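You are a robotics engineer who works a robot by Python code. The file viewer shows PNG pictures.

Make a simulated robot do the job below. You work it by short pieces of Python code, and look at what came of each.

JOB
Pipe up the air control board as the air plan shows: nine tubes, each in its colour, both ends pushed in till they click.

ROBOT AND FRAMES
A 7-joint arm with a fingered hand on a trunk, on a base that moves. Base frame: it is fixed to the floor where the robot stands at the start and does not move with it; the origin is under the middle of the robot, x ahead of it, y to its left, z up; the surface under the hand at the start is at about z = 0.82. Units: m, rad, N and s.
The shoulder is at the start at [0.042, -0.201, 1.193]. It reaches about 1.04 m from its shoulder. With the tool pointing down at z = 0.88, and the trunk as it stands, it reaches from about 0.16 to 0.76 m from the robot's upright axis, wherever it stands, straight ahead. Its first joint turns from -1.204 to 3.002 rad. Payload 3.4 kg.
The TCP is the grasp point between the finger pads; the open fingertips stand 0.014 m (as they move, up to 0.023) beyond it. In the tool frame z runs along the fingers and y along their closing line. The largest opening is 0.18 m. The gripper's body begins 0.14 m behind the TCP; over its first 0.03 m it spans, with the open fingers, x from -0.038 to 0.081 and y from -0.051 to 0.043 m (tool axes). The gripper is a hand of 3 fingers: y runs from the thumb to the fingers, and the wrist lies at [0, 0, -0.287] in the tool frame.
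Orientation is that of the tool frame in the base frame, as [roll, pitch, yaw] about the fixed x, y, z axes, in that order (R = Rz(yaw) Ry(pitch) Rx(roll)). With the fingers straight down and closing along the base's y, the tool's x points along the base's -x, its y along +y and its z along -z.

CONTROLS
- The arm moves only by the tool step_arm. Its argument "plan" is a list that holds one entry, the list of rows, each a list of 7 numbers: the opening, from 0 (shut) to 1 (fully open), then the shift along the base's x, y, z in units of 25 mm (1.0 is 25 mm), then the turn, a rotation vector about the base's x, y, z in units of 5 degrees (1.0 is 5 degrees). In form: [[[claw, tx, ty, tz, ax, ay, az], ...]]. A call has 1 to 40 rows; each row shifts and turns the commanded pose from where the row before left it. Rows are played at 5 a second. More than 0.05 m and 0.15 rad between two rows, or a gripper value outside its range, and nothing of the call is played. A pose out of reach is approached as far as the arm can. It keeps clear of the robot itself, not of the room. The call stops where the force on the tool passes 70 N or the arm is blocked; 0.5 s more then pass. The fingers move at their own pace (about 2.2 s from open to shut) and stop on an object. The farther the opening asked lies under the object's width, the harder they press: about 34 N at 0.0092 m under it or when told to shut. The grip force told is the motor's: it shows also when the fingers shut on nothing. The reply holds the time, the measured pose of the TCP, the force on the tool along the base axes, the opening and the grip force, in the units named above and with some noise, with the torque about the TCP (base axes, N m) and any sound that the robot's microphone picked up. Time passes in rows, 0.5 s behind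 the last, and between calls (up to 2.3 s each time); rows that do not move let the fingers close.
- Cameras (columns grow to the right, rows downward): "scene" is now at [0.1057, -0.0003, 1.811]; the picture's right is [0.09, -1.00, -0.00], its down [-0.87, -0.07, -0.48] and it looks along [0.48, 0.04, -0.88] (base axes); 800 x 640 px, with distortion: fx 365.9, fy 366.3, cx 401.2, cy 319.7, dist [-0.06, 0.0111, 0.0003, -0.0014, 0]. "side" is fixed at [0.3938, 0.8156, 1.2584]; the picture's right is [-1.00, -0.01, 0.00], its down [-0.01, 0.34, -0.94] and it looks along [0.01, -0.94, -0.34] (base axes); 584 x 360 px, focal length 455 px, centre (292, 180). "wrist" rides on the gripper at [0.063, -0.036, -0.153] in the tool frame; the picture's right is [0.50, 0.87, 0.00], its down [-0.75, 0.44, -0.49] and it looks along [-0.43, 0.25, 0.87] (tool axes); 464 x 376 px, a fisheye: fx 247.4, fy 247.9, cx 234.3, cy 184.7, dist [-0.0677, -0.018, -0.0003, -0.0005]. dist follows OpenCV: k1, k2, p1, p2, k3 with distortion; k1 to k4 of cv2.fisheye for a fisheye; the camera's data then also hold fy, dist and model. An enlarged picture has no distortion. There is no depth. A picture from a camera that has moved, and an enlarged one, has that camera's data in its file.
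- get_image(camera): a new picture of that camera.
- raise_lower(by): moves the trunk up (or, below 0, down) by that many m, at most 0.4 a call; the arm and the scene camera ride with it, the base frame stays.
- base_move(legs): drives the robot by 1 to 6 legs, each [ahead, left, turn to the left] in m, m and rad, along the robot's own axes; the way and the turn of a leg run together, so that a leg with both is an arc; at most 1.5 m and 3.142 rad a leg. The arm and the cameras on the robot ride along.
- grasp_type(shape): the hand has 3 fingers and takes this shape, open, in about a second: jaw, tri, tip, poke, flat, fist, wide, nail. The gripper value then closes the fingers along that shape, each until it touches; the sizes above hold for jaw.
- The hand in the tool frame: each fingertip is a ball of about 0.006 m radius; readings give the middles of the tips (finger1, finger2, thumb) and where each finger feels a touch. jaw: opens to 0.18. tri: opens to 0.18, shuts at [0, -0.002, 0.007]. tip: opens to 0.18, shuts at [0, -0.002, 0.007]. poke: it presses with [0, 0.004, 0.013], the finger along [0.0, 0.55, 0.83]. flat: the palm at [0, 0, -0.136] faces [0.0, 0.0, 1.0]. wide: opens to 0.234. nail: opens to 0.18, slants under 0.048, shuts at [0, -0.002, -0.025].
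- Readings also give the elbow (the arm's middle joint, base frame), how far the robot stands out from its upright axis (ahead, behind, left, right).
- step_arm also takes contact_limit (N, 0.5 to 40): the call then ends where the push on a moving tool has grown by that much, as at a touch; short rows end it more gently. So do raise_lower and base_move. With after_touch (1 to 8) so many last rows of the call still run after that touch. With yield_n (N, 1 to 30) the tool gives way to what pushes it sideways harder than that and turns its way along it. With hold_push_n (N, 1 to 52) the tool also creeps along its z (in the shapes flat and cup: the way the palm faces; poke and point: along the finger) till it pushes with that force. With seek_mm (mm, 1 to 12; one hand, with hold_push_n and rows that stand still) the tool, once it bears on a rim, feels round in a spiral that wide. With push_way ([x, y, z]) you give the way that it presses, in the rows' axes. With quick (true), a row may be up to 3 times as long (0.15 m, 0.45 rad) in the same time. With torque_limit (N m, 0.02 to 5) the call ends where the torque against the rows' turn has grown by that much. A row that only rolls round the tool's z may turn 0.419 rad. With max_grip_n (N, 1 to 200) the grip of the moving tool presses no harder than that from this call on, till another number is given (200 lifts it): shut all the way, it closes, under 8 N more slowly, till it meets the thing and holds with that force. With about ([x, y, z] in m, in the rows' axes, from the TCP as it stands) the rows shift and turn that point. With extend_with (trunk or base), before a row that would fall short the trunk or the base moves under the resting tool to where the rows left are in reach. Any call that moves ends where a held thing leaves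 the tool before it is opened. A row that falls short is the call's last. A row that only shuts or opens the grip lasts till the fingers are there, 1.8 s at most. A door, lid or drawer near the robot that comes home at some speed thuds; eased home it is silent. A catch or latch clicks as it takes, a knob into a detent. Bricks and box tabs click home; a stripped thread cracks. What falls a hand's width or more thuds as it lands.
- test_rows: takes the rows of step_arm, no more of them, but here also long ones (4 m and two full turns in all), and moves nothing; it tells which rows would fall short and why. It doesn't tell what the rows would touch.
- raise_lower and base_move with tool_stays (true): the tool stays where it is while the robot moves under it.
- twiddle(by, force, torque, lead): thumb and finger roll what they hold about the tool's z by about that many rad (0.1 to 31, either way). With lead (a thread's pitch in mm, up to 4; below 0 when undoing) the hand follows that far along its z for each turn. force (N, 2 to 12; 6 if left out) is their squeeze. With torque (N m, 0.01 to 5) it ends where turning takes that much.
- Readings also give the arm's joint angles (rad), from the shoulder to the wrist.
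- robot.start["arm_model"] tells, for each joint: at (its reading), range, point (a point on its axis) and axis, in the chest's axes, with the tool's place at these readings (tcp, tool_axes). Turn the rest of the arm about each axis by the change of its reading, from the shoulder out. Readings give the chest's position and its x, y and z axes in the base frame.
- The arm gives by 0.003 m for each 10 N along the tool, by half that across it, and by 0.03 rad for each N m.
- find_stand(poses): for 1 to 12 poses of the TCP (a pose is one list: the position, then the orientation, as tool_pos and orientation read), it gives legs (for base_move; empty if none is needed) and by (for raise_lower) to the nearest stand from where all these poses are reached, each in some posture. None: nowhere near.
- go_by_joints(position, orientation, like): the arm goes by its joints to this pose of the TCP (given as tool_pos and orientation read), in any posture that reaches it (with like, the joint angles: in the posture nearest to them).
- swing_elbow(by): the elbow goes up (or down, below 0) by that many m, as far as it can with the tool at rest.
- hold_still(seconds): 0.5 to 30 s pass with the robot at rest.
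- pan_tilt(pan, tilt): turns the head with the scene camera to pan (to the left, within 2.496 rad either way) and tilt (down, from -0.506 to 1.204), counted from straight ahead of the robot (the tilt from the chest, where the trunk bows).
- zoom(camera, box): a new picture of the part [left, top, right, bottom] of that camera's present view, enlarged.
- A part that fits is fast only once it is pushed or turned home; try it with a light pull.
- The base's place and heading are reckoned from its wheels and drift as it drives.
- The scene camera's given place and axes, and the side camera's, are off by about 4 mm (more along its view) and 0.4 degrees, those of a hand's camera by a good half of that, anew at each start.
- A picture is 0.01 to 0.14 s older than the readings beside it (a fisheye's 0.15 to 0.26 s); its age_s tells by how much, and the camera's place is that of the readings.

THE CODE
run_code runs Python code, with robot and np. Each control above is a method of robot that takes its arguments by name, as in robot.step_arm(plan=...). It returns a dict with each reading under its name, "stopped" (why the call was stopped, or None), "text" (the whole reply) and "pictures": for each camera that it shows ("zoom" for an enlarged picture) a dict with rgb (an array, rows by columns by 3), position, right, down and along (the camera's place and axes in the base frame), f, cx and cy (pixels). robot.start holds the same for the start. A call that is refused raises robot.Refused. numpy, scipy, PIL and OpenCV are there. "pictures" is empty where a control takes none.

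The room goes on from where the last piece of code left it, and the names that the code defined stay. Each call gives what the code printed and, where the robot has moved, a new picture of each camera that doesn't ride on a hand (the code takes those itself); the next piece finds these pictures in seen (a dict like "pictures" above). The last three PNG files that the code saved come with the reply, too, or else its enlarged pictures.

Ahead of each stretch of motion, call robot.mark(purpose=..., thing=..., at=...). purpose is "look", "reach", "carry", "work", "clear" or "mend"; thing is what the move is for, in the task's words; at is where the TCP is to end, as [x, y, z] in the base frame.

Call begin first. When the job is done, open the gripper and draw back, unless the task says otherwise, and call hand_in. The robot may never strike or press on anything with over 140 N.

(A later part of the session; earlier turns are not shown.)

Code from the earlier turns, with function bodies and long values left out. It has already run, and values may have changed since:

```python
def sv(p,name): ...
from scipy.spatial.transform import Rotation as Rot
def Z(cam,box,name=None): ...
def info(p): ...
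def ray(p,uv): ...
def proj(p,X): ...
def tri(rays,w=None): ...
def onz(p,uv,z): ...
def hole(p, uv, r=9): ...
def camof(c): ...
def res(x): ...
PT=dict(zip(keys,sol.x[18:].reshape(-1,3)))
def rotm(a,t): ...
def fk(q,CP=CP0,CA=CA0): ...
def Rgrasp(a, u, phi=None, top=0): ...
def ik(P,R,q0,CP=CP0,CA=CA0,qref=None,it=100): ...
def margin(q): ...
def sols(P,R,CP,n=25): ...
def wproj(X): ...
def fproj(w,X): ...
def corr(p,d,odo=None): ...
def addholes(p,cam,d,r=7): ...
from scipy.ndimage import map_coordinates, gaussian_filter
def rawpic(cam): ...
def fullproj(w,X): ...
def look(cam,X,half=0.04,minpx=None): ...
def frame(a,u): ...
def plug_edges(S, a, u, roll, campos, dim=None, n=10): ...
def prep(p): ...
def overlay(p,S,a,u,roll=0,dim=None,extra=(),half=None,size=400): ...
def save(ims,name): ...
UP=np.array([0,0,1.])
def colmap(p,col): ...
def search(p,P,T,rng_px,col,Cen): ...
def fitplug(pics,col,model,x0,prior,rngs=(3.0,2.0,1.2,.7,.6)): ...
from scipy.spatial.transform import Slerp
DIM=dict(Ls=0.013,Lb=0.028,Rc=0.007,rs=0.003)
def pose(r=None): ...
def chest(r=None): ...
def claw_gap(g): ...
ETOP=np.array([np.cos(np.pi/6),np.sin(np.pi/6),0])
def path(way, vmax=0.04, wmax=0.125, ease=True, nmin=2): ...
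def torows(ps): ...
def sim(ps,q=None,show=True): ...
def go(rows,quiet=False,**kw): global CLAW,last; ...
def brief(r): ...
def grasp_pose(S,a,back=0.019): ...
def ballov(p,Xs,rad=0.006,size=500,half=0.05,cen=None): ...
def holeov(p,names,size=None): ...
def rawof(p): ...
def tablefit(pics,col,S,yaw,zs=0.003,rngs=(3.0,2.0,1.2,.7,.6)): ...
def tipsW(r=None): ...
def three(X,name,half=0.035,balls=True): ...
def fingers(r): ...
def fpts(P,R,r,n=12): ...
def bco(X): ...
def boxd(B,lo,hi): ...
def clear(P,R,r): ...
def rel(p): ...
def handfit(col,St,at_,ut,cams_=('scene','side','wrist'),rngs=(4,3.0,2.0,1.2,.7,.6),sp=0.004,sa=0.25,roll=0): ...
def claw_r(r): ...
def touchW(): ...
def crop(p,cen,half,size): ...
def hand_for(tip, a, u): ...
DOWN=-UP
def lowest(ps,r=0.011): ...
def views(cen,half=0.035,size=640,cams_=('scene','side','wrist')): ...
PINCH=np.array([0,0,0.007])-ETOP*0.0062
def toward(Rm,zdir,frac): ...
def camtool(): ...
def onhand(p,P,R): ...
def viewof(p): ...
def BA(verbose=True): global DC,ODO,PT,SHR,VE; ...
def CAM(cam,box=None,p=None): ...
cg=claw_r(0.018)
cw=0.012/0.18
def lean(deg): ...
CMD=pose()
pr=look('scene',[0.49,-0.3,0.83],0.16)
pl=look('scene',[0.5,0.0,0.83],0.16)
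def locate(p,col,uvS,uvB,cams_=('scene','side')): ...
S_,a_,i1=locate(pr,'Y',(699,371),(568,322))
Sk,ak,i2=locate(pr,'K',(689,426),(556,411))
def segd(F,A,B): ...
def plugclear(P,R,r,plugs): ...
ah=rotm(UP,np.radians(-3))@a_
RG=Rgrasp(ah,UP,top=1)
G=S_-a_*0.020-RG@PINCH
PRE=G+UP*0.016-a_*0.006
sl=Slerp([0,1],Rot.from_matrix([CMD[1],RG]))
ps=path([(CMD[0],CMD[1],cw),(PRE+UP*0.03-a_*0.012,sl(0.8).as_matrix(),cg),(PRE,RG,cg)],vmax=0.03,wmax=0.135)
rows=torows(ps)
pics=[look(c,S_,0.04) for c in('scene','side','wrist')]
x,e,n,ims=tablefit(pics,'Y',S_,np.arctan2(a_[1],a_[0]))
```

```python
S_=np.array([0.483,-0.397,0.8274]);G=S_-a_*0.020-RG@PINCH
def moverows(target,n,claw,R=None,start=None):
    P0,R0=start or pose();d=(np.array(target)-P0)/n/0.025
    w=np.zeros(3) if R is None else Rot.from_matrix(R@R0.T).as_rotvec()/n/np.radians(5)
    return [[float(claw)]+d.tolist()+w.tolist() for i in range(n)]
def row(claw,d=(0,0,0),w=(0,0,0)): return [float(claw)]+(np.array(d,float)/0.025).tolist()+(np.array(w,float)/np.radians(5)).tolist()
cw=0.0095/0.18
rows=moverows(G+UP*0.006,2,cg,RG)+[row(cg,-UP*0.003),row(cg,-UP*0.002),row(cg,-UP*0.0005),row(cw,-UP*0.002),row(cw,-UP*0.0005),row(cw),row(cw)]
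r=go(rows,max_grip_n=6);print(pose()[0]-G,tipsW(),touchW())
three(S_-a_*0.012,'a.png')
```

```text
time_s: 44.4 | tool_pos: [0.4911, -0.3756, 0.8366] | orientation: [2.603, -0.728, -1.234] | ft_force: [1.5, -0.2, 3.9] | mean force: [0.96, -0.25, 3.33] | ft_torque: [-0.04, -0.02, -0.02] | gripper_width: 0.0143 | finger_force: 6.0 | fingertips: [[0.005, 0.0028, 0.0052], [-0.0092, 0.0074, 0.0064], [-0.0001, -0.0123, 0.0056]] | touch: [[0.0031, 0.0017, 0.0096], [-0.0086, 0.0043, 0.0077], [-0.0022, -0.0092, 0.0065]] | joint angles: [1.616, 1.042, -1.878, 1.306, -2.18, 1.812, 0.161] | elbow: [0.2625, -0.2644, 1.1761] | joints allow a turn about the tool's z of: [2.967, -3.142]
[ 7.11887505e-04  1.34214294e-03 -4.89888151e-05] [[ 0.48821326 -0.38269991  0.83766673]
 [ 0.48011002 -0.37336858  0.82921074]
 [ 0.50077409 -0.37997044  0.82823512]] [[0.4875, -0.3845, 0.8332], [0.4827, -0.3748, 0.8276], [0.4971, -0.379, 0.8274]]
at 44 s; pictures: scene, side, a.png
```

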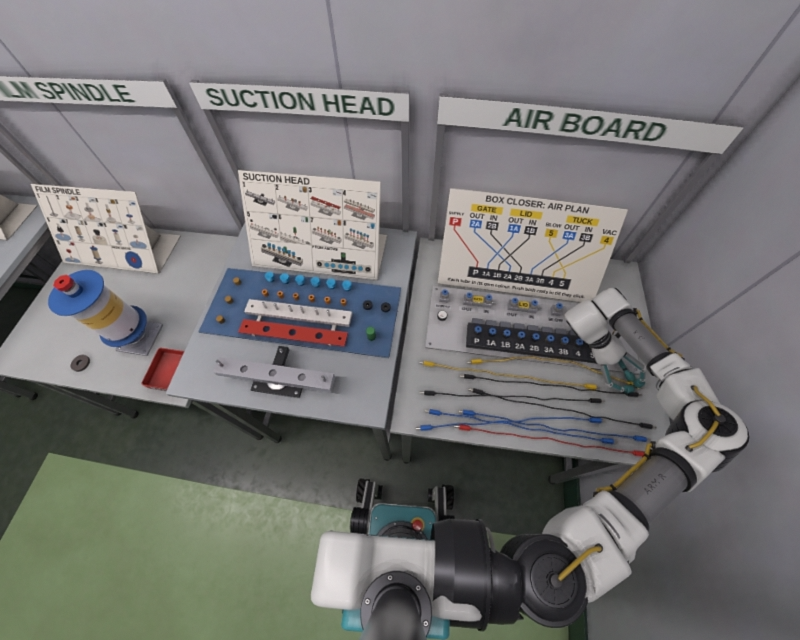

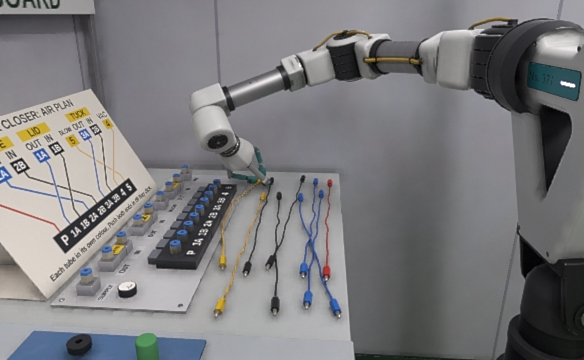

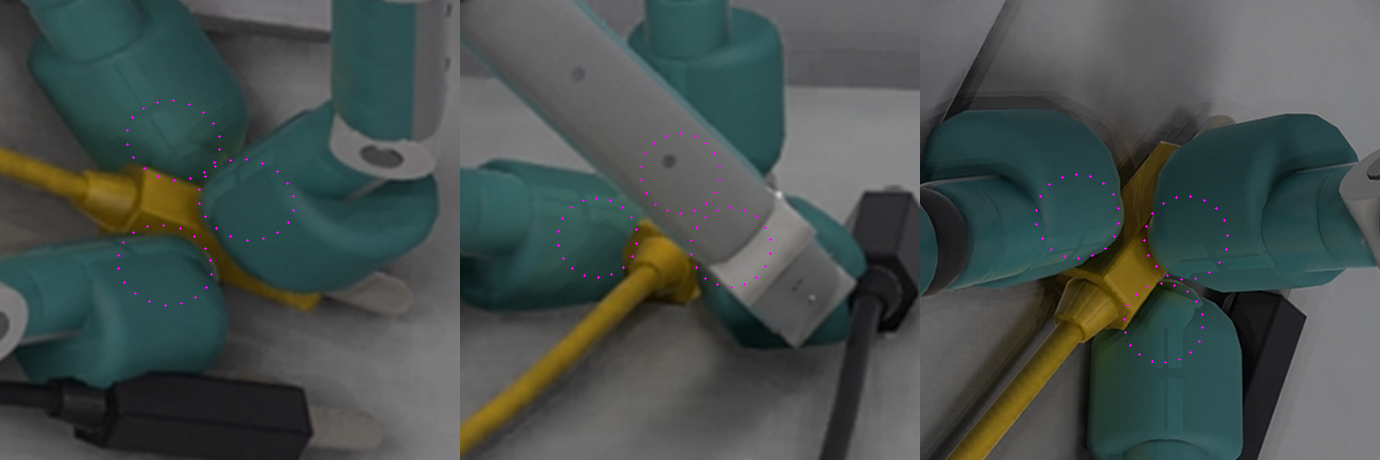

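```python
robot.mark(purpose='carry',thing='yellow tube, right plug to port 5',at=(PT['5']+UP*0.045).round(4).tolist())
P,R=pose();St=R.T@(S_-P);at_=R.T@a_;ut=R.T@UP
r=go([row(cw,UP*0.003),row(cw,UP*0.005-a_*0.001),row(cw,UP*0.006-a_*0.003),row(cw,UP*0.004-a_*0.003)])
print(tipsW(),touchW())
def inhand(col,St,at_,ut,name='a.png',**kw):
    S2,a2,ro,e,n,pics,ims=handfit(col,St,at_,ut,**kw);save(ims,name);P,R=pose()
    a3,u3,s3=frame(a2,R@ut);print('plug',S2.round(4),a2.round(3),'roll',round(ro,2),e,n)
    print('tips (along,up,side)',((tipsW()-S2)@np.c_[a3,u3,s3]).round(4).tolist(),'phi',np.degrees(np.arccos(a3@R[:,2])).round(1))
    return dict(S=R.T@(S2-P),a=R.T@a3,u=R.T@u3)
H=inhand('Y',St,at_,ut);P,R=pose()
three(P+R@(H['S']-H['a']*0.012),'b.png')
```

```text
time_s: 45.8 | tool_pos: [0.4907, -0.3701, 0.8526] | orientation: [2.599, -0.726, -1.235] | ft_force: [0.0, 0.2, 0.5] | ft_torque: [-0.02, -0.01, 0.04] | gripper_width: 0.0122 | finger_force: 2.7 | fingertips: [[0.0057, 0.0026, 0.006], [-0.0083, 0.0046, 0.0061], [0.0006, -0.0106, 0.0063]] | touch: [-, [-0.0097, -0.0001, 0.0096], [-0.0022, -0.0085, 0.0078]] | joint angles: [1.644, 1.045, -1.869, 1.33, -2.178, 1.848, 0.154] | elbow: [0.2614, -0.2691, 1.1806] | joints allow a turn about the tool's z of: [2.967, -3.142]
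[[ 0.48790768 -0.37825836  0.85354557]
 [ 0.48258467 -0.36836118  0.84495946]
 [ 0.49872469 -0.3754168   0.84487044]] [None, [0.4855, -0.37, 0.84], [0.4956, -0.3744, 0.8429]]
plug [ 0.484  -0.3904  0.8398] [-0.393 -0.919  0.026] roll -0.06 0.04 [7, 5, 10]
tips (along,up,side) [[-0.0123, 0.0141, 0.0012], [-0.0195, 0.0057, 0.01], [-0.0194, 0.0056, -0.0077]] phi 41.3
at 46 s; pictures: scene, side, a.png, b.png
```

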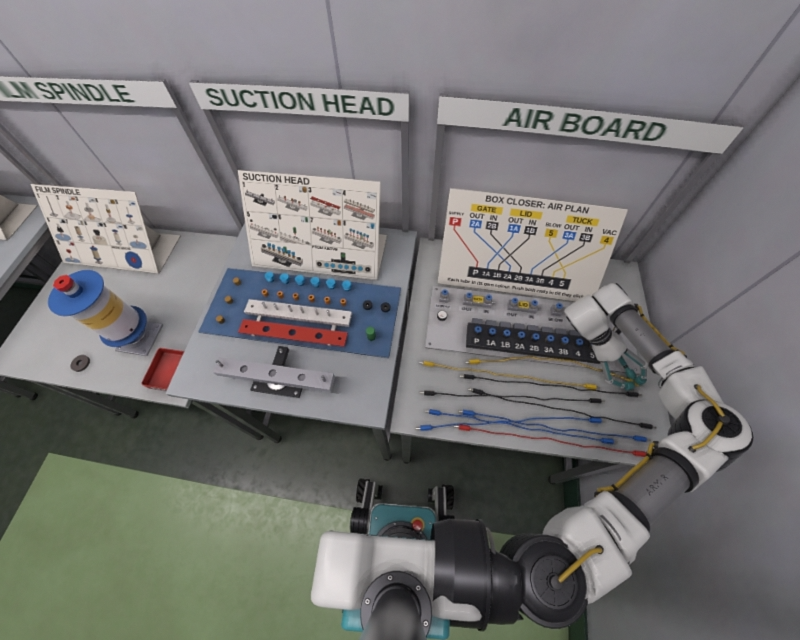

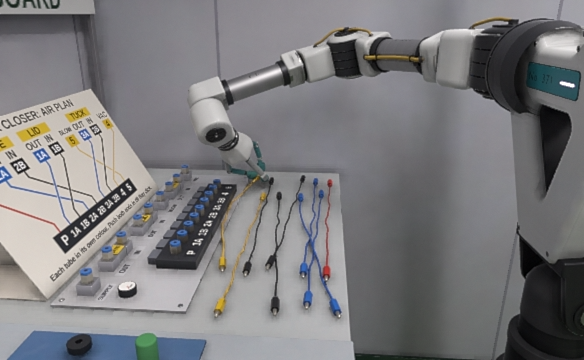

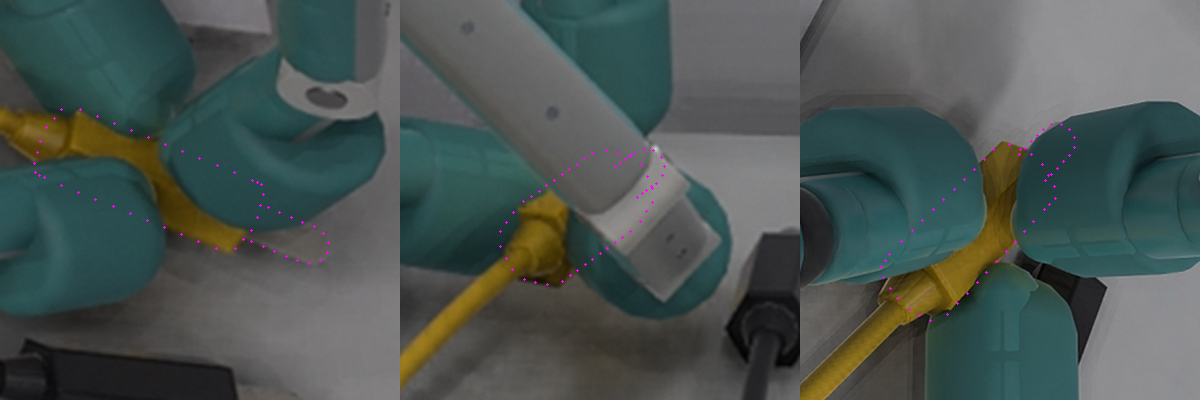

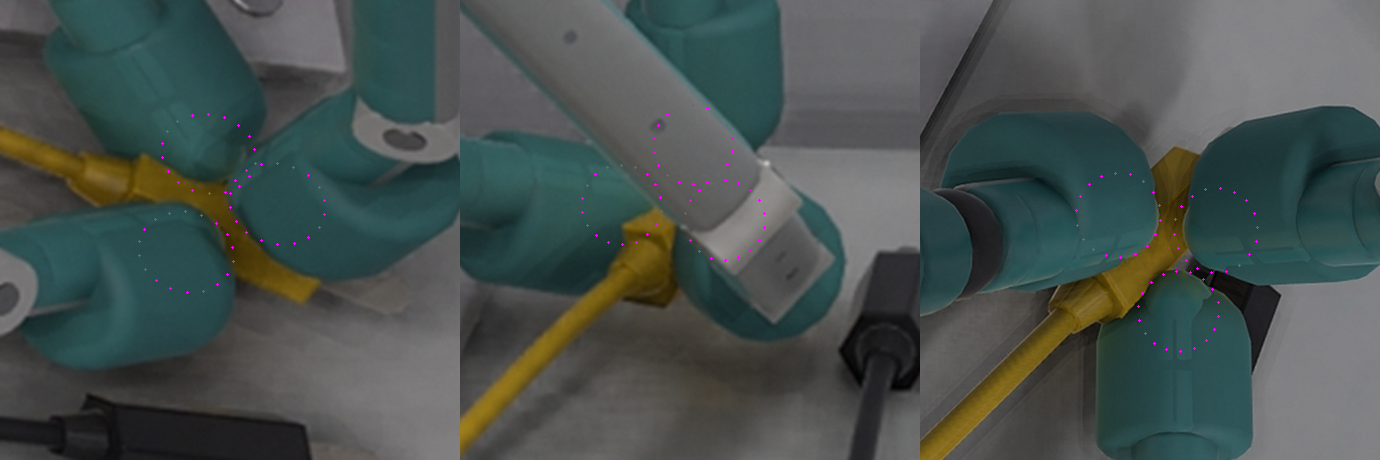

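```python
P,R=pose();ap=R@H['a'];ap[2]=0;ap/=np.linalg.norm(ap)
robot.mark(purpose='mend',thing='yellow tube: lay the plug down, grip behind its boot',at=(P-UP*0.017-ap*0.024).round(4).tolist())
co=claw_r(0.0145)
rows=[row(cw,-UP*0.005),row(cw,-UP*0.005),row(cw,-UP*0.002),row(co),row(co,-ap*0.006),row(co,-ap*0.011),row(co,-ap*0.007)]
r=go(rows);print(tipsW())
Sx=P+R@H['S'];Sx[2]=0.8274
pics=[look(c,Sx,0.04) for c in('scene','side','wrist')]
x,e,n,ims=tablefit(pics,'Y',Sx,np.arctan2(ap[1],ap[0]));print(x.round(4),e,n);save(ims,'a.png')
three(Sx-ap*0.03,'b.png')
```

```text
time_s: 48.3 | tool_pos: [0.5007, -0.3467, 0.8414] | orientation: [2.599, -0.726, -1.235] | ft_force: [-0.3, 0.0, 0.3] | ft_torque: [0.01, 0.0, 0.01] | gripper_width: 0.0161 | finger_force: 0.1 | fingertips: [[0.0123, 0.0072, 0.0069], [-0.0122, 0.0062, 0.0067], [-0.0003, -0.0139, 0.0068]] | joint angles: [1.613, 0.993, -1.859, 1.309, -2.164, 1.854, 0.19] | elbow: [0.278, -0.2552, 1.1733] | joints allow a turn about the tool's z of: [2.967, -3.142]
[[ 0.49502503 -0.35996392  0.84792711]
 [ 0.48996909 -0.34256533  0.8314039 ]
 [ 0.51139378 -0.35187163  0.83147844]]
[ 0.4865 -0.3839  0.8273 -1.9439  0.0042  0.0436] 0.08 [24, 9, 17]
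at 48 s; pictures: scene, side, a.png, b.png
```

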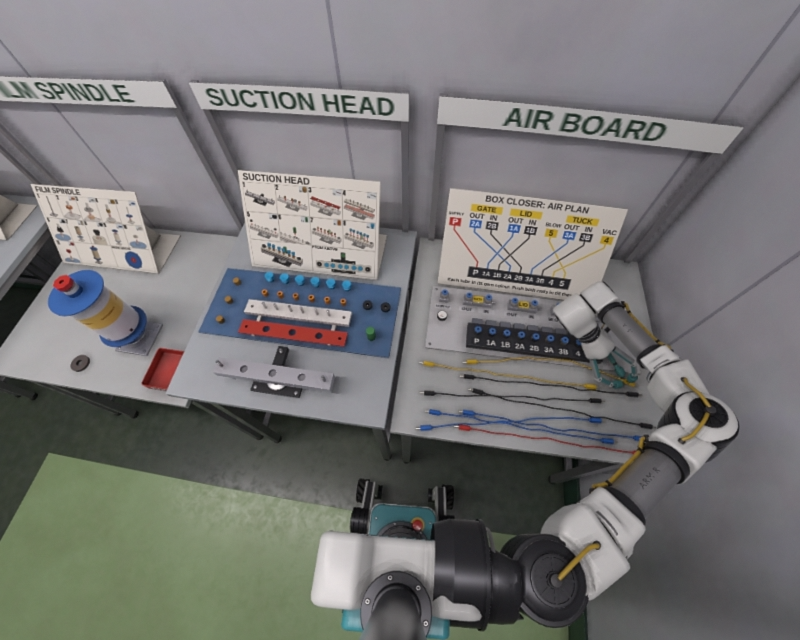

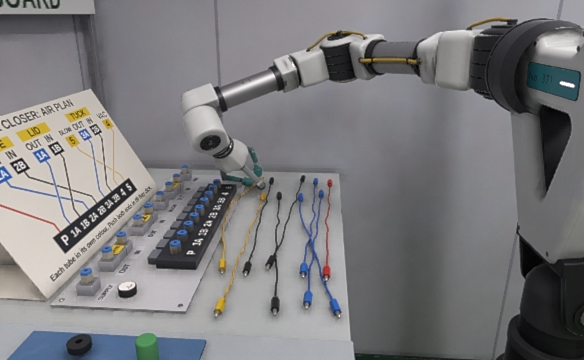

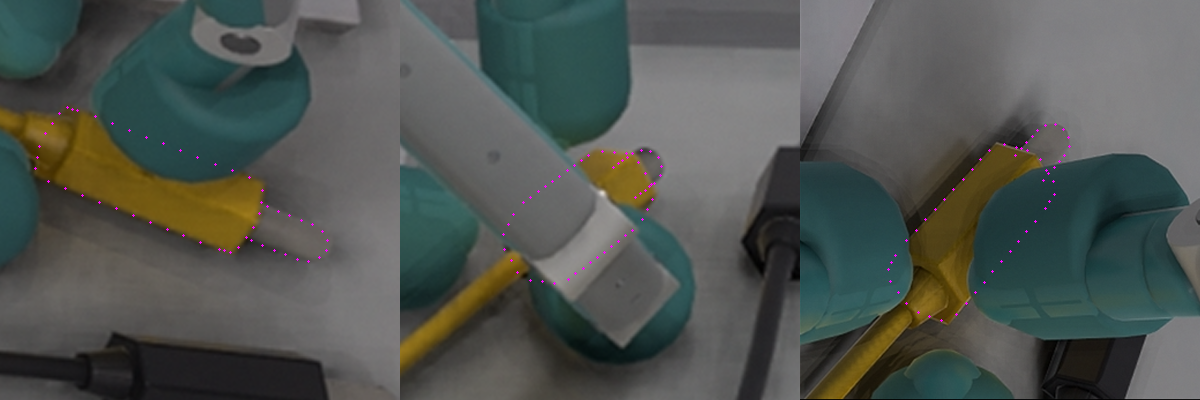

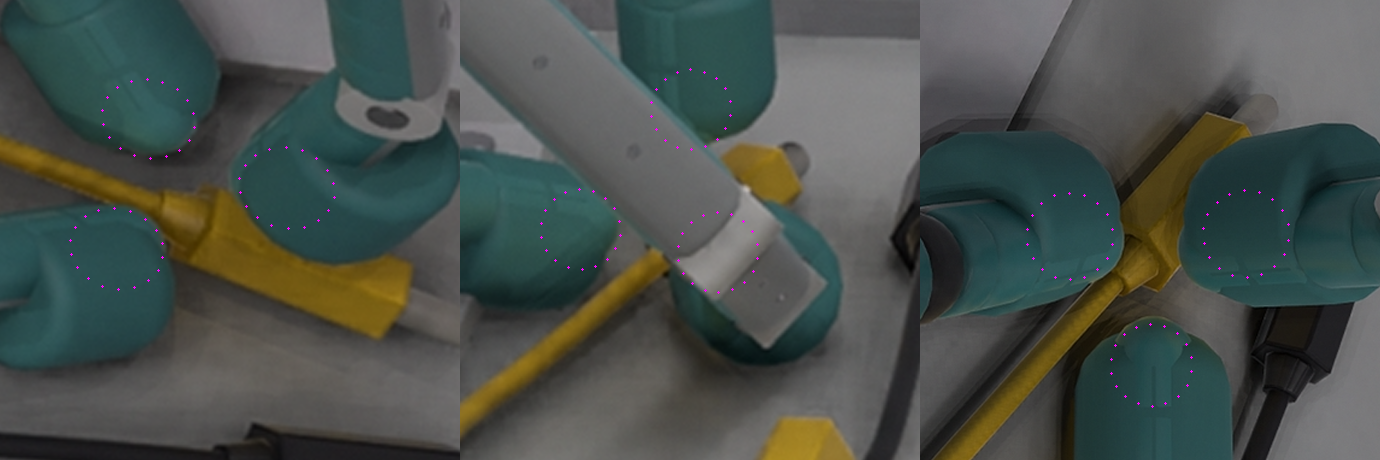

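```python
S_=x[:3].copy();a_=np.array([np.cos(x[3]),np.sin(x[3]),0]);P,R=pose()
PINCHT=np.array([0,0,0.007])-ETOP*0.004
Gt=S_-a_*0.043-R@PINCHT;Gt[2]=0.8385;print(Gt-P)
rows=moverows(Gt,1,co)+[row(co,-UP*0.002),row(0,-UP*0.002),row(0,-UP*0.0015),row(0),row(0)]
r=go(rows,max_grip_n=12);print(tipsW(),touchW())
three(S_-a_*0.03,'b.png')
```

```text
[ 0.00261131  0.00542831 -0.0029    ]
time_s: 50.1 | tool_pos: [0.5039, -0.3432, 0.8346] | orientation: [2.599, -0.728, -1.234] | ft_force: [0.8, 0.1, 4.0] | mean force: [1.15, 0.5, 4.29] | ft_torque: [-0.03, 0.01, 0.01] | gripper_width: 0.0 | finger_force: 6.8 | fingertips: [[0.0035, 0.0035, 0.0068], [-0.006, 0.0065, 0.0074], [0.0, -0.0041, 0.0084]] | touch: [-, [-0.0059, 0.0026, 0.012], -] | joint angles: [1.597, 0.976, -1.857, 1.292, -2.162, 1.847, 0.201] | elbow: [0.2831, -0.2478, 1.1702] | joints allow a turn about the tool's z of: [2.967, -3.142]
[[ 0.49950363 -0.35033891  0.83393079]
 [ 0.4942152  -0.34394678  0.82838252]
 [ 0.5051674  -0.34932007  0.82764958]] [None, [0.4965, -0.3474, 0.824], None]
at 50 s; pictures: scene, side, b.png
```

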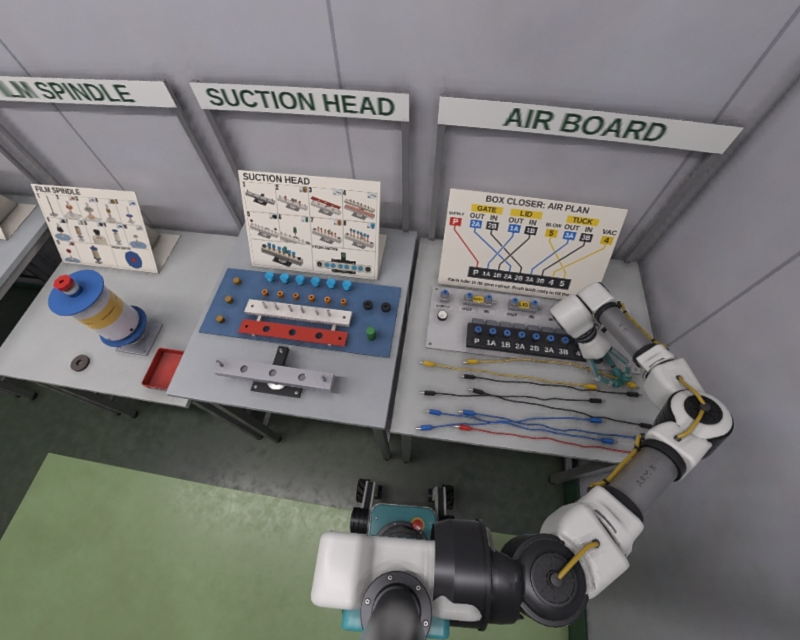

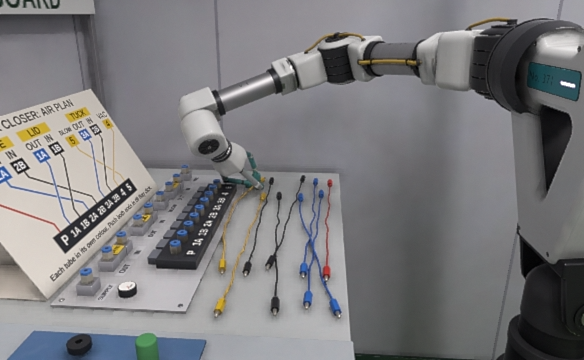

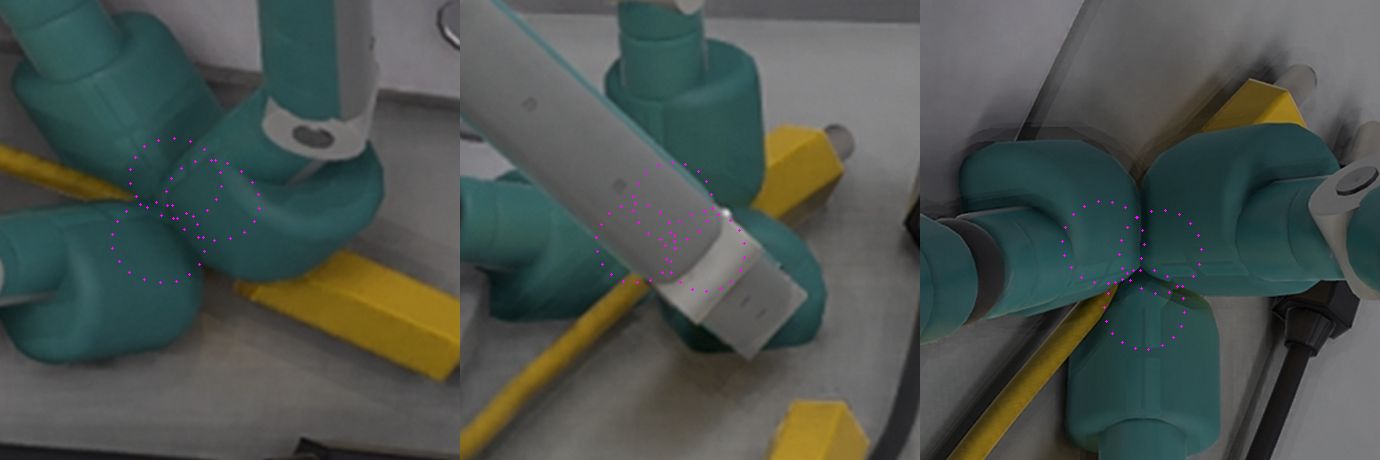

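```python
Sx=S_+a_*0.006
pics=[look(c,Sx,0.04) for c in('scene','side','wrist')]
model=lambda x:(x[:3],[np.cos(x[3]),np.sin(x[3]),x[4]],UP,x[5],DIM)
x,e,n=fitplug(pics,'Y',model,np.r_[Sx+UP*0.002,-1.944,0.1,0],np.array([.005,.005,.005,.2,.3,.1]),(5,4,3,2,1,.7));print(x.round(4),e,n)
save([overlay(p,*model(x),half=0.04,size=460) for p in pics],'a.png')
```

```text
[ 0.4821 -0.3858  0.8272 -2.0158  0.0653  0.0713] 0.06 [27, 10, 4]
at 50 s; pictures: a.png
```

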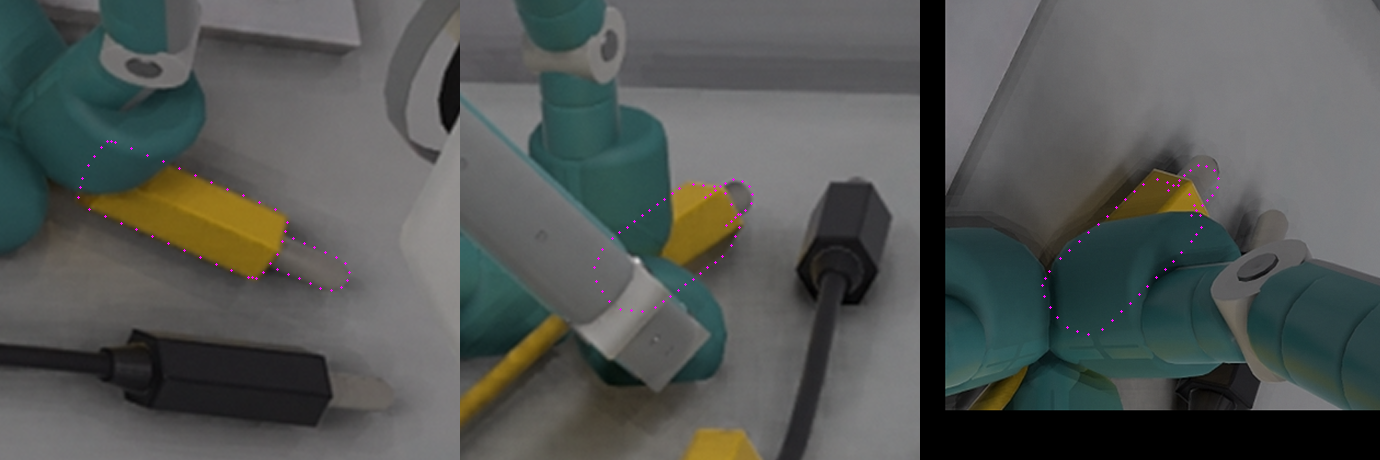

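```python
r=go([row(0,UP*0.004),row(0,UP*0.005),row(0,UP*0.004)]);print(tipsW(),touchW())
three(S_-a_*0.022+UP*0.005,'b.png',half=0.04)
```

```text
time_s: 51.2 | tool_pos: [0.5042, -0.3414, 0.8454] | orientation: [2.602, -0.726, -1.234] | ft_force: [-0.1, -0.7, -0.3] | ft_torque: [-0.02, -0.01, 0.0] | gripper_width: 0.0 | finger_force: 5.0 | fingertips: [[0.0017, 0.0044, 0.0063], [-0.0059, 0.0052, 0.0081], [0.0004, -0.0052, 0.0077]] | joint angles: [1.618, 0.988, -1.854, 1.312, -2.162, 1.868, 0.192] | elbow: [0.2767, -0.2519, 1.1739] | joints allow a turn about the tool's z of: [2.967, -3.142]
[[ 0.49869217 -0.34688714  0.84417724]
 [ 0.49554194 -0.34276539  0.83828426]
 [ 0.50681093 -0.34732868  0.83872739]] []
at 51 s; pictures: scene, side, b.png
```

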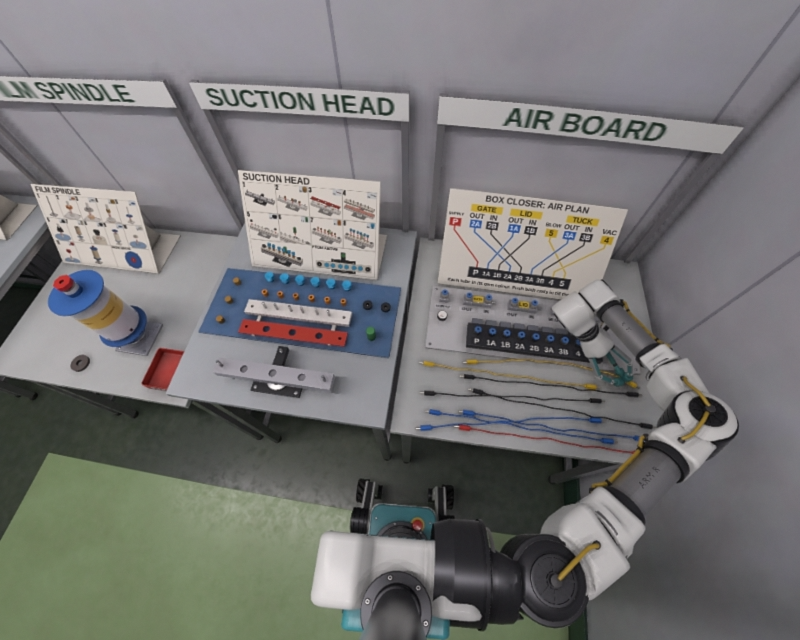

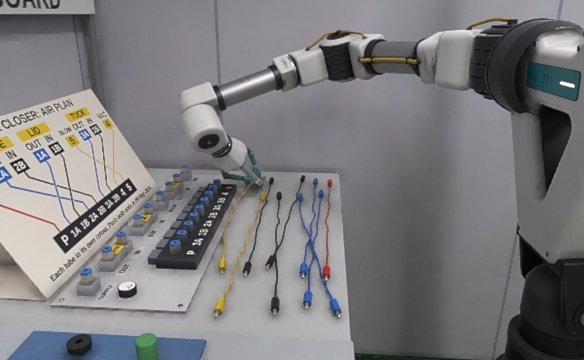

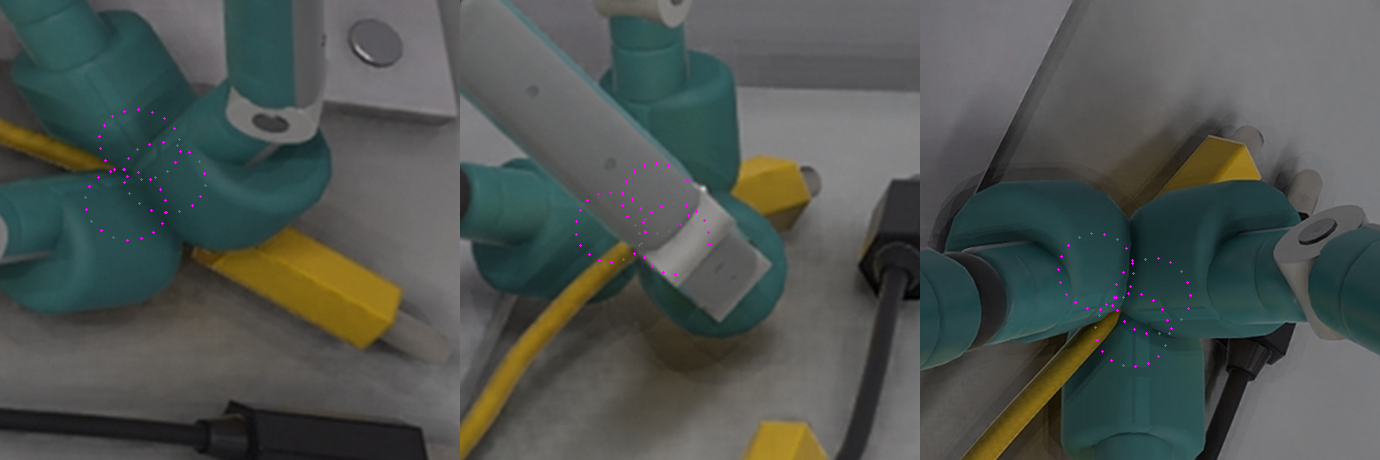

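```python
robot.mark(purpose='carry',thing='yellow tube, right plug to port 5',at=(PT['5']+UP*0.068).round(4).tolist())
P,R=pose()
H=dict(S=PINCHT+R.T@a_*0.044,a=R.T@a_,u=R.T@UP)
Ph,Rh=hand_for(PT['5']+UP*0.008,DOWN,lean(-30))
sl=Slerp([0,1],Rot.from_matrix([R,Rh]))
ps=path([(P,R,0),(np.array([0.51,-0.335,0.885]),sl(0.3).as_matrix(),0)],vmax=0.015,wmax=0.11)
r=go(torows(ps));print(tipsW(),touchW())
P,R=pose();Sx=P+R@H['S'];ax=R@H['a']
V=views(Sx-ax*0.02,0.05)
save([overlay(q,Sx,ax,R@H['u'],size=460,half=0.06,extra=tipsW()) for q in V],'a.png')
sv(look('side',[0.52,-0.2,0.85],0.12),'b.png')
```

```text
time_s: 53.0 | tool_pos: [0.5092, -0.3351, 0.8857] | orientation: [3.041, -0.409, -1.659] | ft_force: [-0.8, 0.8, -0.8] | ft_torque: [0.05, 0.0, 0.02] | gripper_width: 0.0 | finger_force: 5.5 | fingertips: [[0.0016, 0.003, 0.0073], [-0.006, 0.0044, 0.008], [0.0004, -0.0052, 0.0077]] | joint angles: [1.682, 1.232, -1.662, 1.389, -1.927, 1.717, 0.248] | elbow: [0.1978, -0.3016, 1.1929] | joints allow a turn about the tool's z of: [2.793, -3.142]
[[ 0.50512332 -0.33899271  0.8799487 ]
 [ 0.50426058 -0.33213799  0.87641622]
 [ 0.51326434 -0.33909499  0.87835077]] []
at 53 s; pictures: scene, side, a.png, b.png
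```

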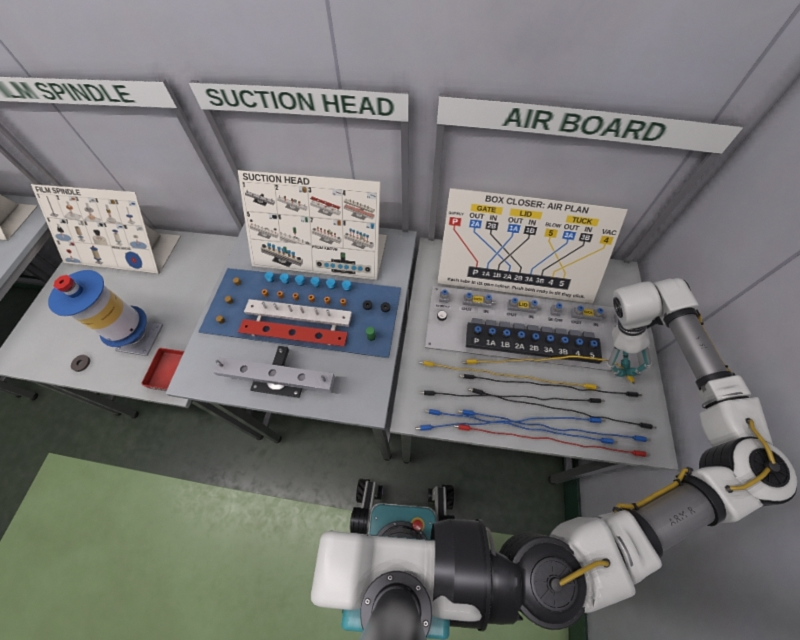

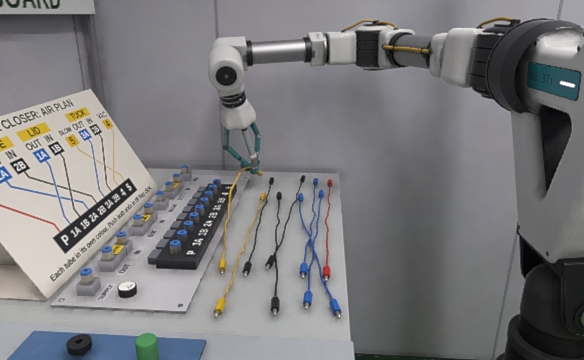

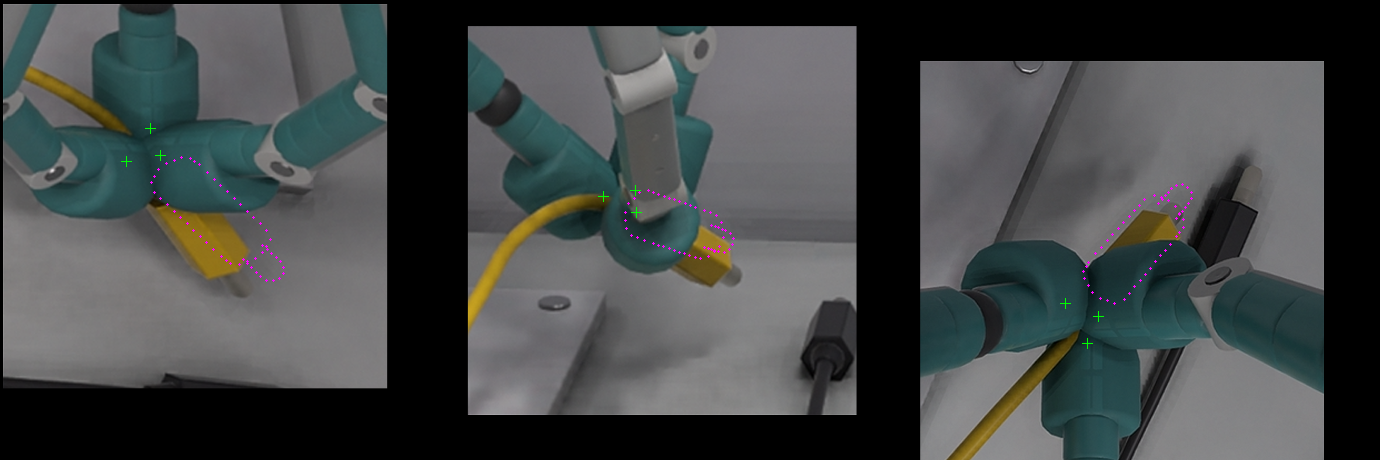

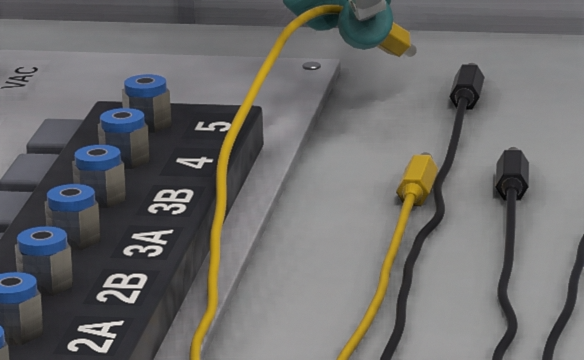

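```python
def rot_in_hand(H,deg):
    a,u,s=frame(H['a'],H['u']);Rr=rotm(s,np.radians(deg));piv=H['S']-a*0.036
    return dict(S=piv+Rr@(H['S']-piv),a=Rr@a,u=Rr@u)
H0=dict(H);Hx=rot_in_hand(H0,-13)
H=inhand('Y',Hx['S'],Hx['a'],Hx['u'],rngs=(6,4,3,2,1.2,.7),sp=0.006)
ps_=look('side',[0.52,-0.2,0.85],0.14);pc_=look('scene',[0.52,-0.2,0.85],0.2)
def trace(pa,pb,col,box):
    # 3D points of a tube: for pixels of the tube in pa, find depth where pb also shows that colour
    ma=colmap(pa,col);mb=colmap(pb,col);out=[]
    for u in range(box[0],box[2],25):
        c=ma[box[1]:box[3],u];v=box[1]+np.argmax(gaussian_filter(c,2))
        if ma[v,u]<0.5: continue
        zs=np.arange(0.822,0.90,0.0005);X=np.array([onz(pa,(u,v),z) for z in zs]);uv=proj(pb,X)
        sc=gaussian_filter(map_coordinates(mb,[uv[:,1],uv[:,0]],order=1),2);j=np.argmax(sc)
        if sc[j]>0.4: out.append(X[j])
    return np.array(out)
sv(pc_,'b.png');sv(ps_,'c.png')
```

```text
plug [ 0.489  -0.3659  0.8521] [-0.444 -0.68  -0.583] roll -0.14 0.09 [23, 16, 14]
tips (along,up,side) [[-0.0417, 0.0044, 0.0007], [-0.0439, -0.001, 0.0058], [-0.0443, -0.0001, -0.0057]] phi 31.3
at 53 s; pictures: a.png, b.png, c.png
```

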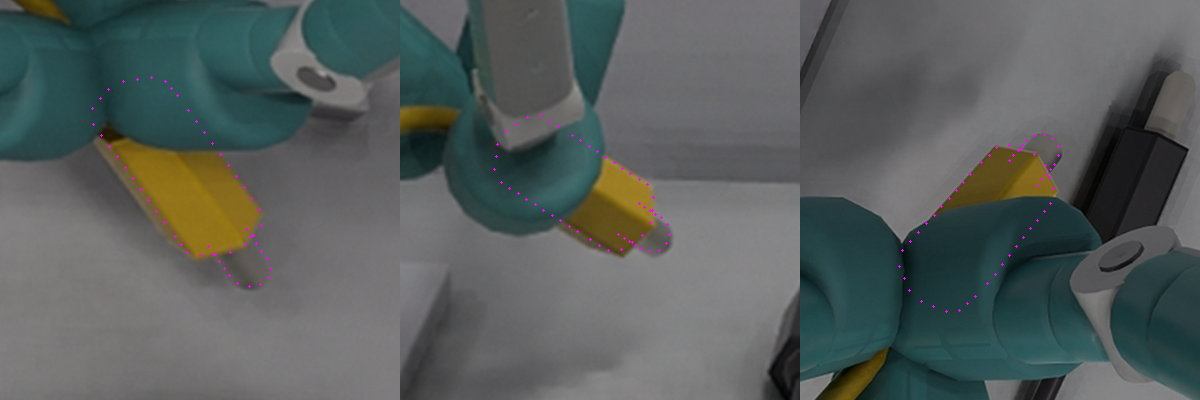

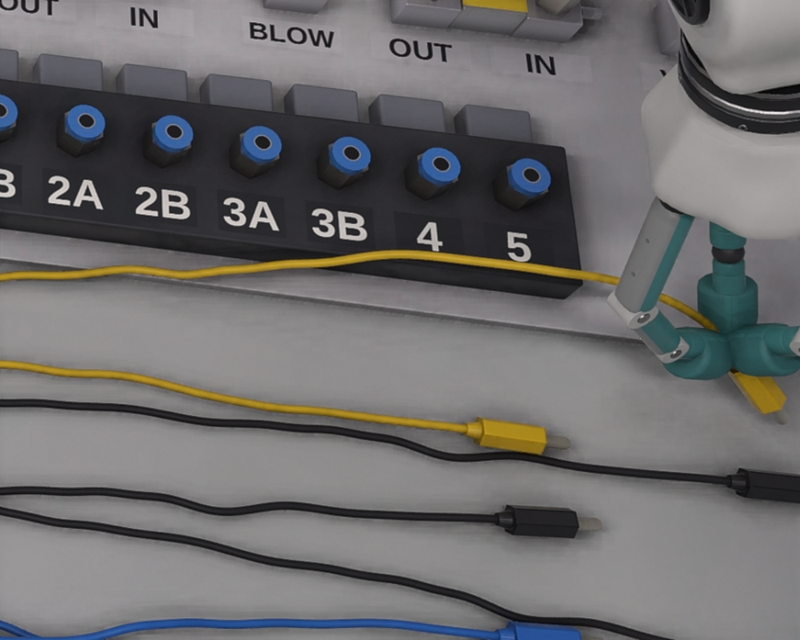

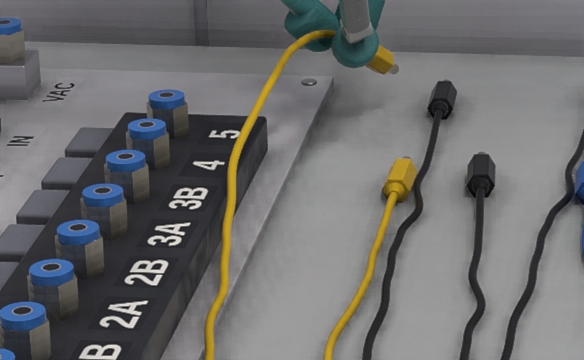

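```python
ps2_=look('side',[0.52,-0.1,0.85],0.2)
T=trace(pc_,ps2_,'Y',(10,235,715,340));print(T.round(3))
```

```text
[[ 0.539 -0.029  0.824]
 [ 0.54  -0.041  0.825]
 [ 0.54  -0.053  0.826]
 [ 0.541 -0.065  0.828]
 [ 0.543 -0.077  0.829]
 [ 0.538 -0.084  0.843]
 [ 0.54  -0.098  0.837]
 [ 0.546 -0.115  0.823]
 [ 0.543 -0.122  0.836]
 [ 0.544 -0.134  0.839]
 [ 0.545 -0.145  0.841]
 [ 0.545 -0.155  0.846]
 [ 0.546 -0.166  0.847]
 [ 0.546 -0.177  0.851]
 [ 0.547 -0.187  0.854]
 [ 0.548 -0.197  0.859]
 [ 0.547 -0.207  0.863]
 [ 0.548 -0.22   0.86 ]
 [ 0.551 -0.236  0.852]
 [ 0.555 -0.252  0.842]
 [ 0.558 -0.268  0.834]
 [ 0.56  -0.283  0.827]
 [ 0.561 -0.298  0.822]
 [ 0.536 -0.28   0.875]
 [ 0.531 -0.287  0.883]
 [ 0.522 -0.306  0.886]
 [ 0.519 -0.317  0.884]
 [ 0.513 -0.329  0.88 ]]
at 53 s; pictures: 419_zoom.png
```

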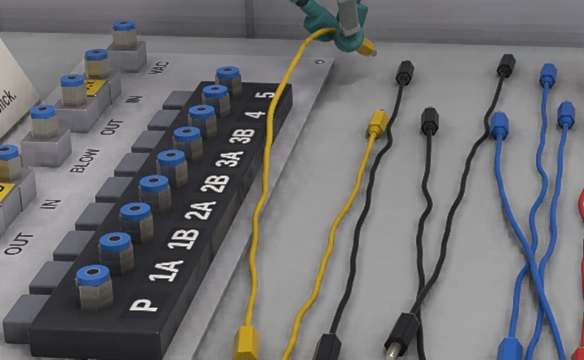

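```python
P,R=pose();H=rot_in_hand(H0,-2)
Ph,Rh=hand_for(PT['5']+UP*0.012,DOWN,lean(-30))
sl=Slerp([0,1],Rot.from_matrix([R,Rh]))
ps=path([(P,R,0),(np.array([0.53,-0.31,0.933]),sl(0.75).as_matrix(),0),(Ph,Rh,0)],vmax=0.022,wmax=0.11)
r=go(torows(ps));print(pose()[0]-Ph,tipsW(),touchW())
P,R=pose();Sx=P+R@H['S'];ax=R@H['a']
V=views(Sx-ax*0.01,0.05)
save([overlay(q,Sx,ax,R@H['u'],size=460,half=0.05,extra=[PT['5']]) for q in V],'a.png')
```

```text
time_s: 56.0 | tool_pos: [0.5834, -0.2735, 0.9371] | orientation: [-2.796, 0.573, -2.065] | ft_force: [-0.2, -0.2, 0.5] | ft_torque: [-0.04, 0.01, 0.0] | gripper_width: 0.0 | finger_force: 6.0 | fingertips: [[0.0016, 0.003, 0.0073], [-0.006, 0.0044, 0.008], [0.0004, -0.0052, 0.0077]] | joint angles: [1.531, 1.585, -1.587, 1.473, -1.112, 0.923, 0.304] | elbow: [0.0686, -0.334, 1.188] | joints allow a turn about the tool's z of: [2.618, -3.142]
[-0.00057152 -0.00160695 -0.00276573] [[ 0.58448204 -0.27075447  0.92960725]
 [ 0.58685164 -0.26407945  0.93277571]
 [ 0.59125408 -0.27473678  0.93227571]] []
at 56 s; pictures: scene, side, a.png
```

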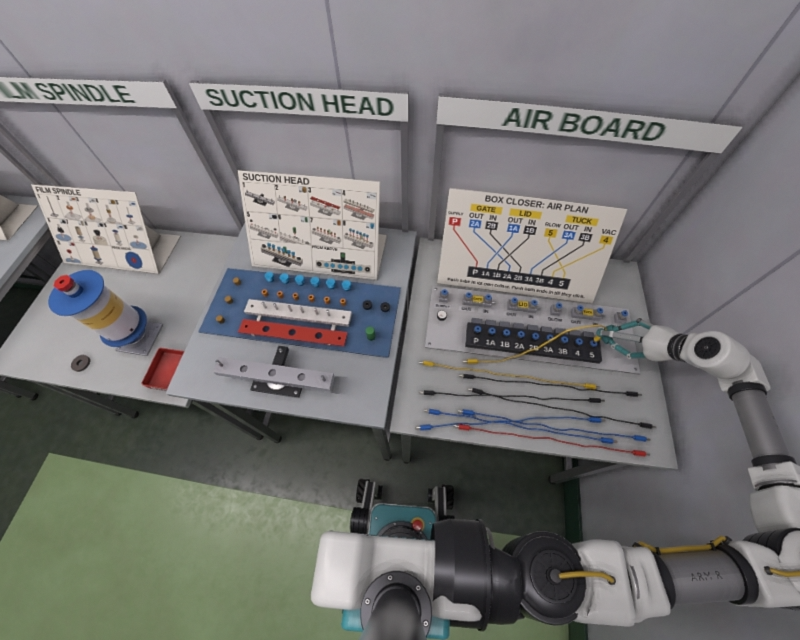

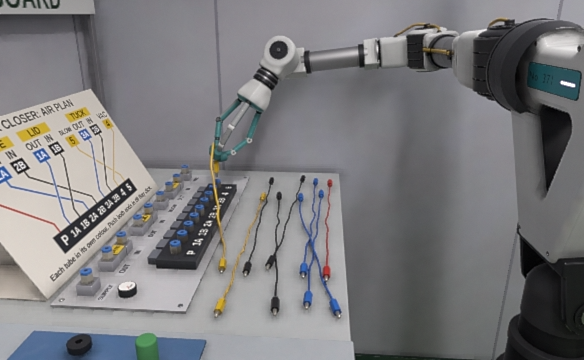

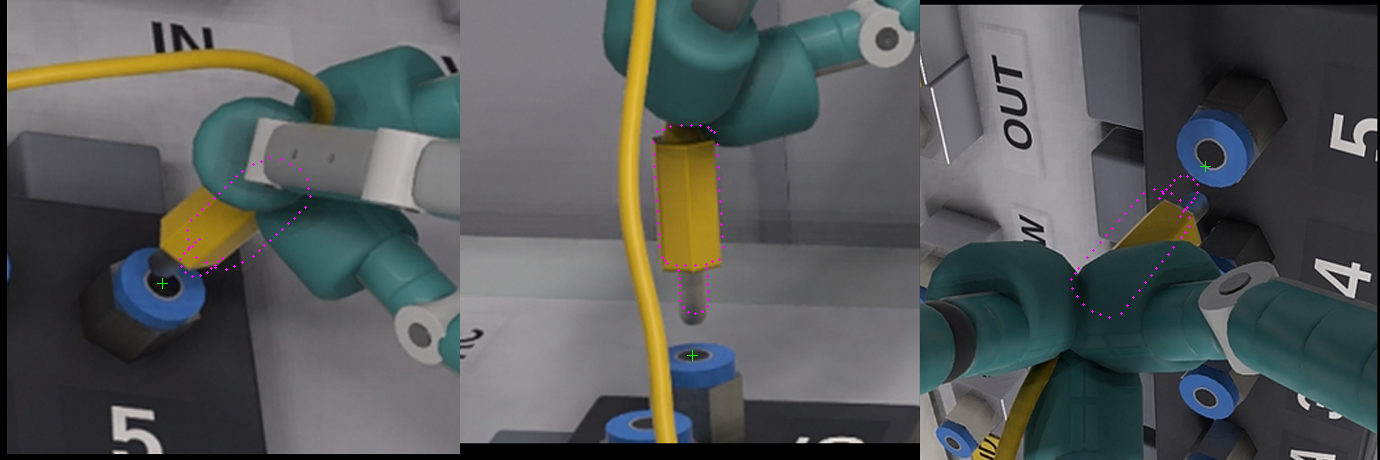

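```python
def findhole(p,X,search=0.005):
    # centre of the dark bore within its blue ring, by matching a ring template in the plane of the fitting's top
    prep(p);im=p['g'];blue=colmap(p,'B');dark=np.clip((75-im.max(2))/45,0,1)
    th=np.linspace(0,2*np.pi,24,endpoint=False);cir=np.c_[np.cos(th),np.sin(th),0*th]
    c0=proj(p,X);inner=np.concatenate([proj(p,X+cir*r_)-c0 for r_ in(0.001,0.002,0.0027)]);rim=proj(p,X+cir*0.0037)-c0
    ring=np.concatenate([proj(p,X+cir*r_)-c0 for r_ in(0.005,0.0065,0.0078)])
    sc=p['f']/((X-p['position'])@p['along']);best=np.zeros(2)
    for rad,st in((search*sc,max(0.0004*sc,1)),(0.0005*sc+1,max(0.00008*sc,.25))):
        g=np.arange(-rad,rad+1e-6,st);D=np.stack(np.meshgrid(g,g),-1).reshape(-1,2)+best
        sm=lambda m,o:map_coordinates(m,[(c0[1]+D[:,1:2]+o[:,1]),(c0[0]+D[:,0:1]+o[:,0])],order=1).mean(1)
        s=sm(dark,inner)-sm(blue,inner)+sm(blue,ring)-0.7*sm(dark,rim)-0.3*sm(blue,rim);j=np.argmax(s);best=D[j]
    return best,s[j],sc
def anchored(cam,k,cen,half=0.045,thr=0.9):
    p=look(cam,cen,half);d,s,sc=findhole(p,PT[k],0.005 if cam=='wrist' else 0.0015)
    print(cam,'hole shift mm',(d/sc*1000).round(1),'score',round(s,2))
    if s>thr: p['cx']+=d[0];p['cy']+=d[1]
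    return p
def overfit(col,k,H,name='a.png',cams_=('scene','side','wrist'),rngs=(6,4,3,2,1.2,.7,.6),sa=0.25):
    P,R=pose();S=P+R@H['S'];a,u,s=frame(R@H['a'],R@H['u'])
    pics=[anchored(c,k,(S-a*0.012+PT[k])/2) for c in cams_]
    piv=S-a*0.036
    def model(x):
        a2=frame(a+x[3]*u+x[4]*s,u)[0];return (piv+x[0]*a+x[1]*u+x[2]*s+a2*0.036,a2,u,x[5],DIM)
    best=None
    for ro in(0,0.5):
        x,e,n=fitplug(pics,col,model,np.r_[np.zeros(5),ro],np.array([.004,.003,.003,sa,sa,0.4]),rngs)
        if best is None or e/sum(n)<best[1]/sum(best[2]): best=(x,e,n)
    x,e,n=best;S2,a2,u2,ro,_=model(x);tip=S2+a2*0.013
    save([overlay(p,*model(x),size=460,half=0.036,extra=[PT[k]]) for p in pics],name)
    print('tip-hole mm',((tip-PT[k])*1000).round(1),'axis',a2.round(3),'fit',e,n,x.round(3))
    a3,u3,s3=frame(a2,u);return dict(S=R.T@(S2-P),a=R.T@a3,u=R.T@u3)
H1=overfit('Y','5',H)
```

```text
scene hole shift mm [0.2 0.3] score 1.53
side hole shift mm [0.3 0.2] score 0.83
wrist hole shift mm [ 1.2 -2.8] score 1.81
tip-hole mm [-2.   6.   9.9] axis [-0.014  0.054 -0.998] fit 0.09 [20, 34, 12] [-0.001 -0.002  0.005 -0.014  0.053  0.698]
at 56 s; pictures: a.png
```

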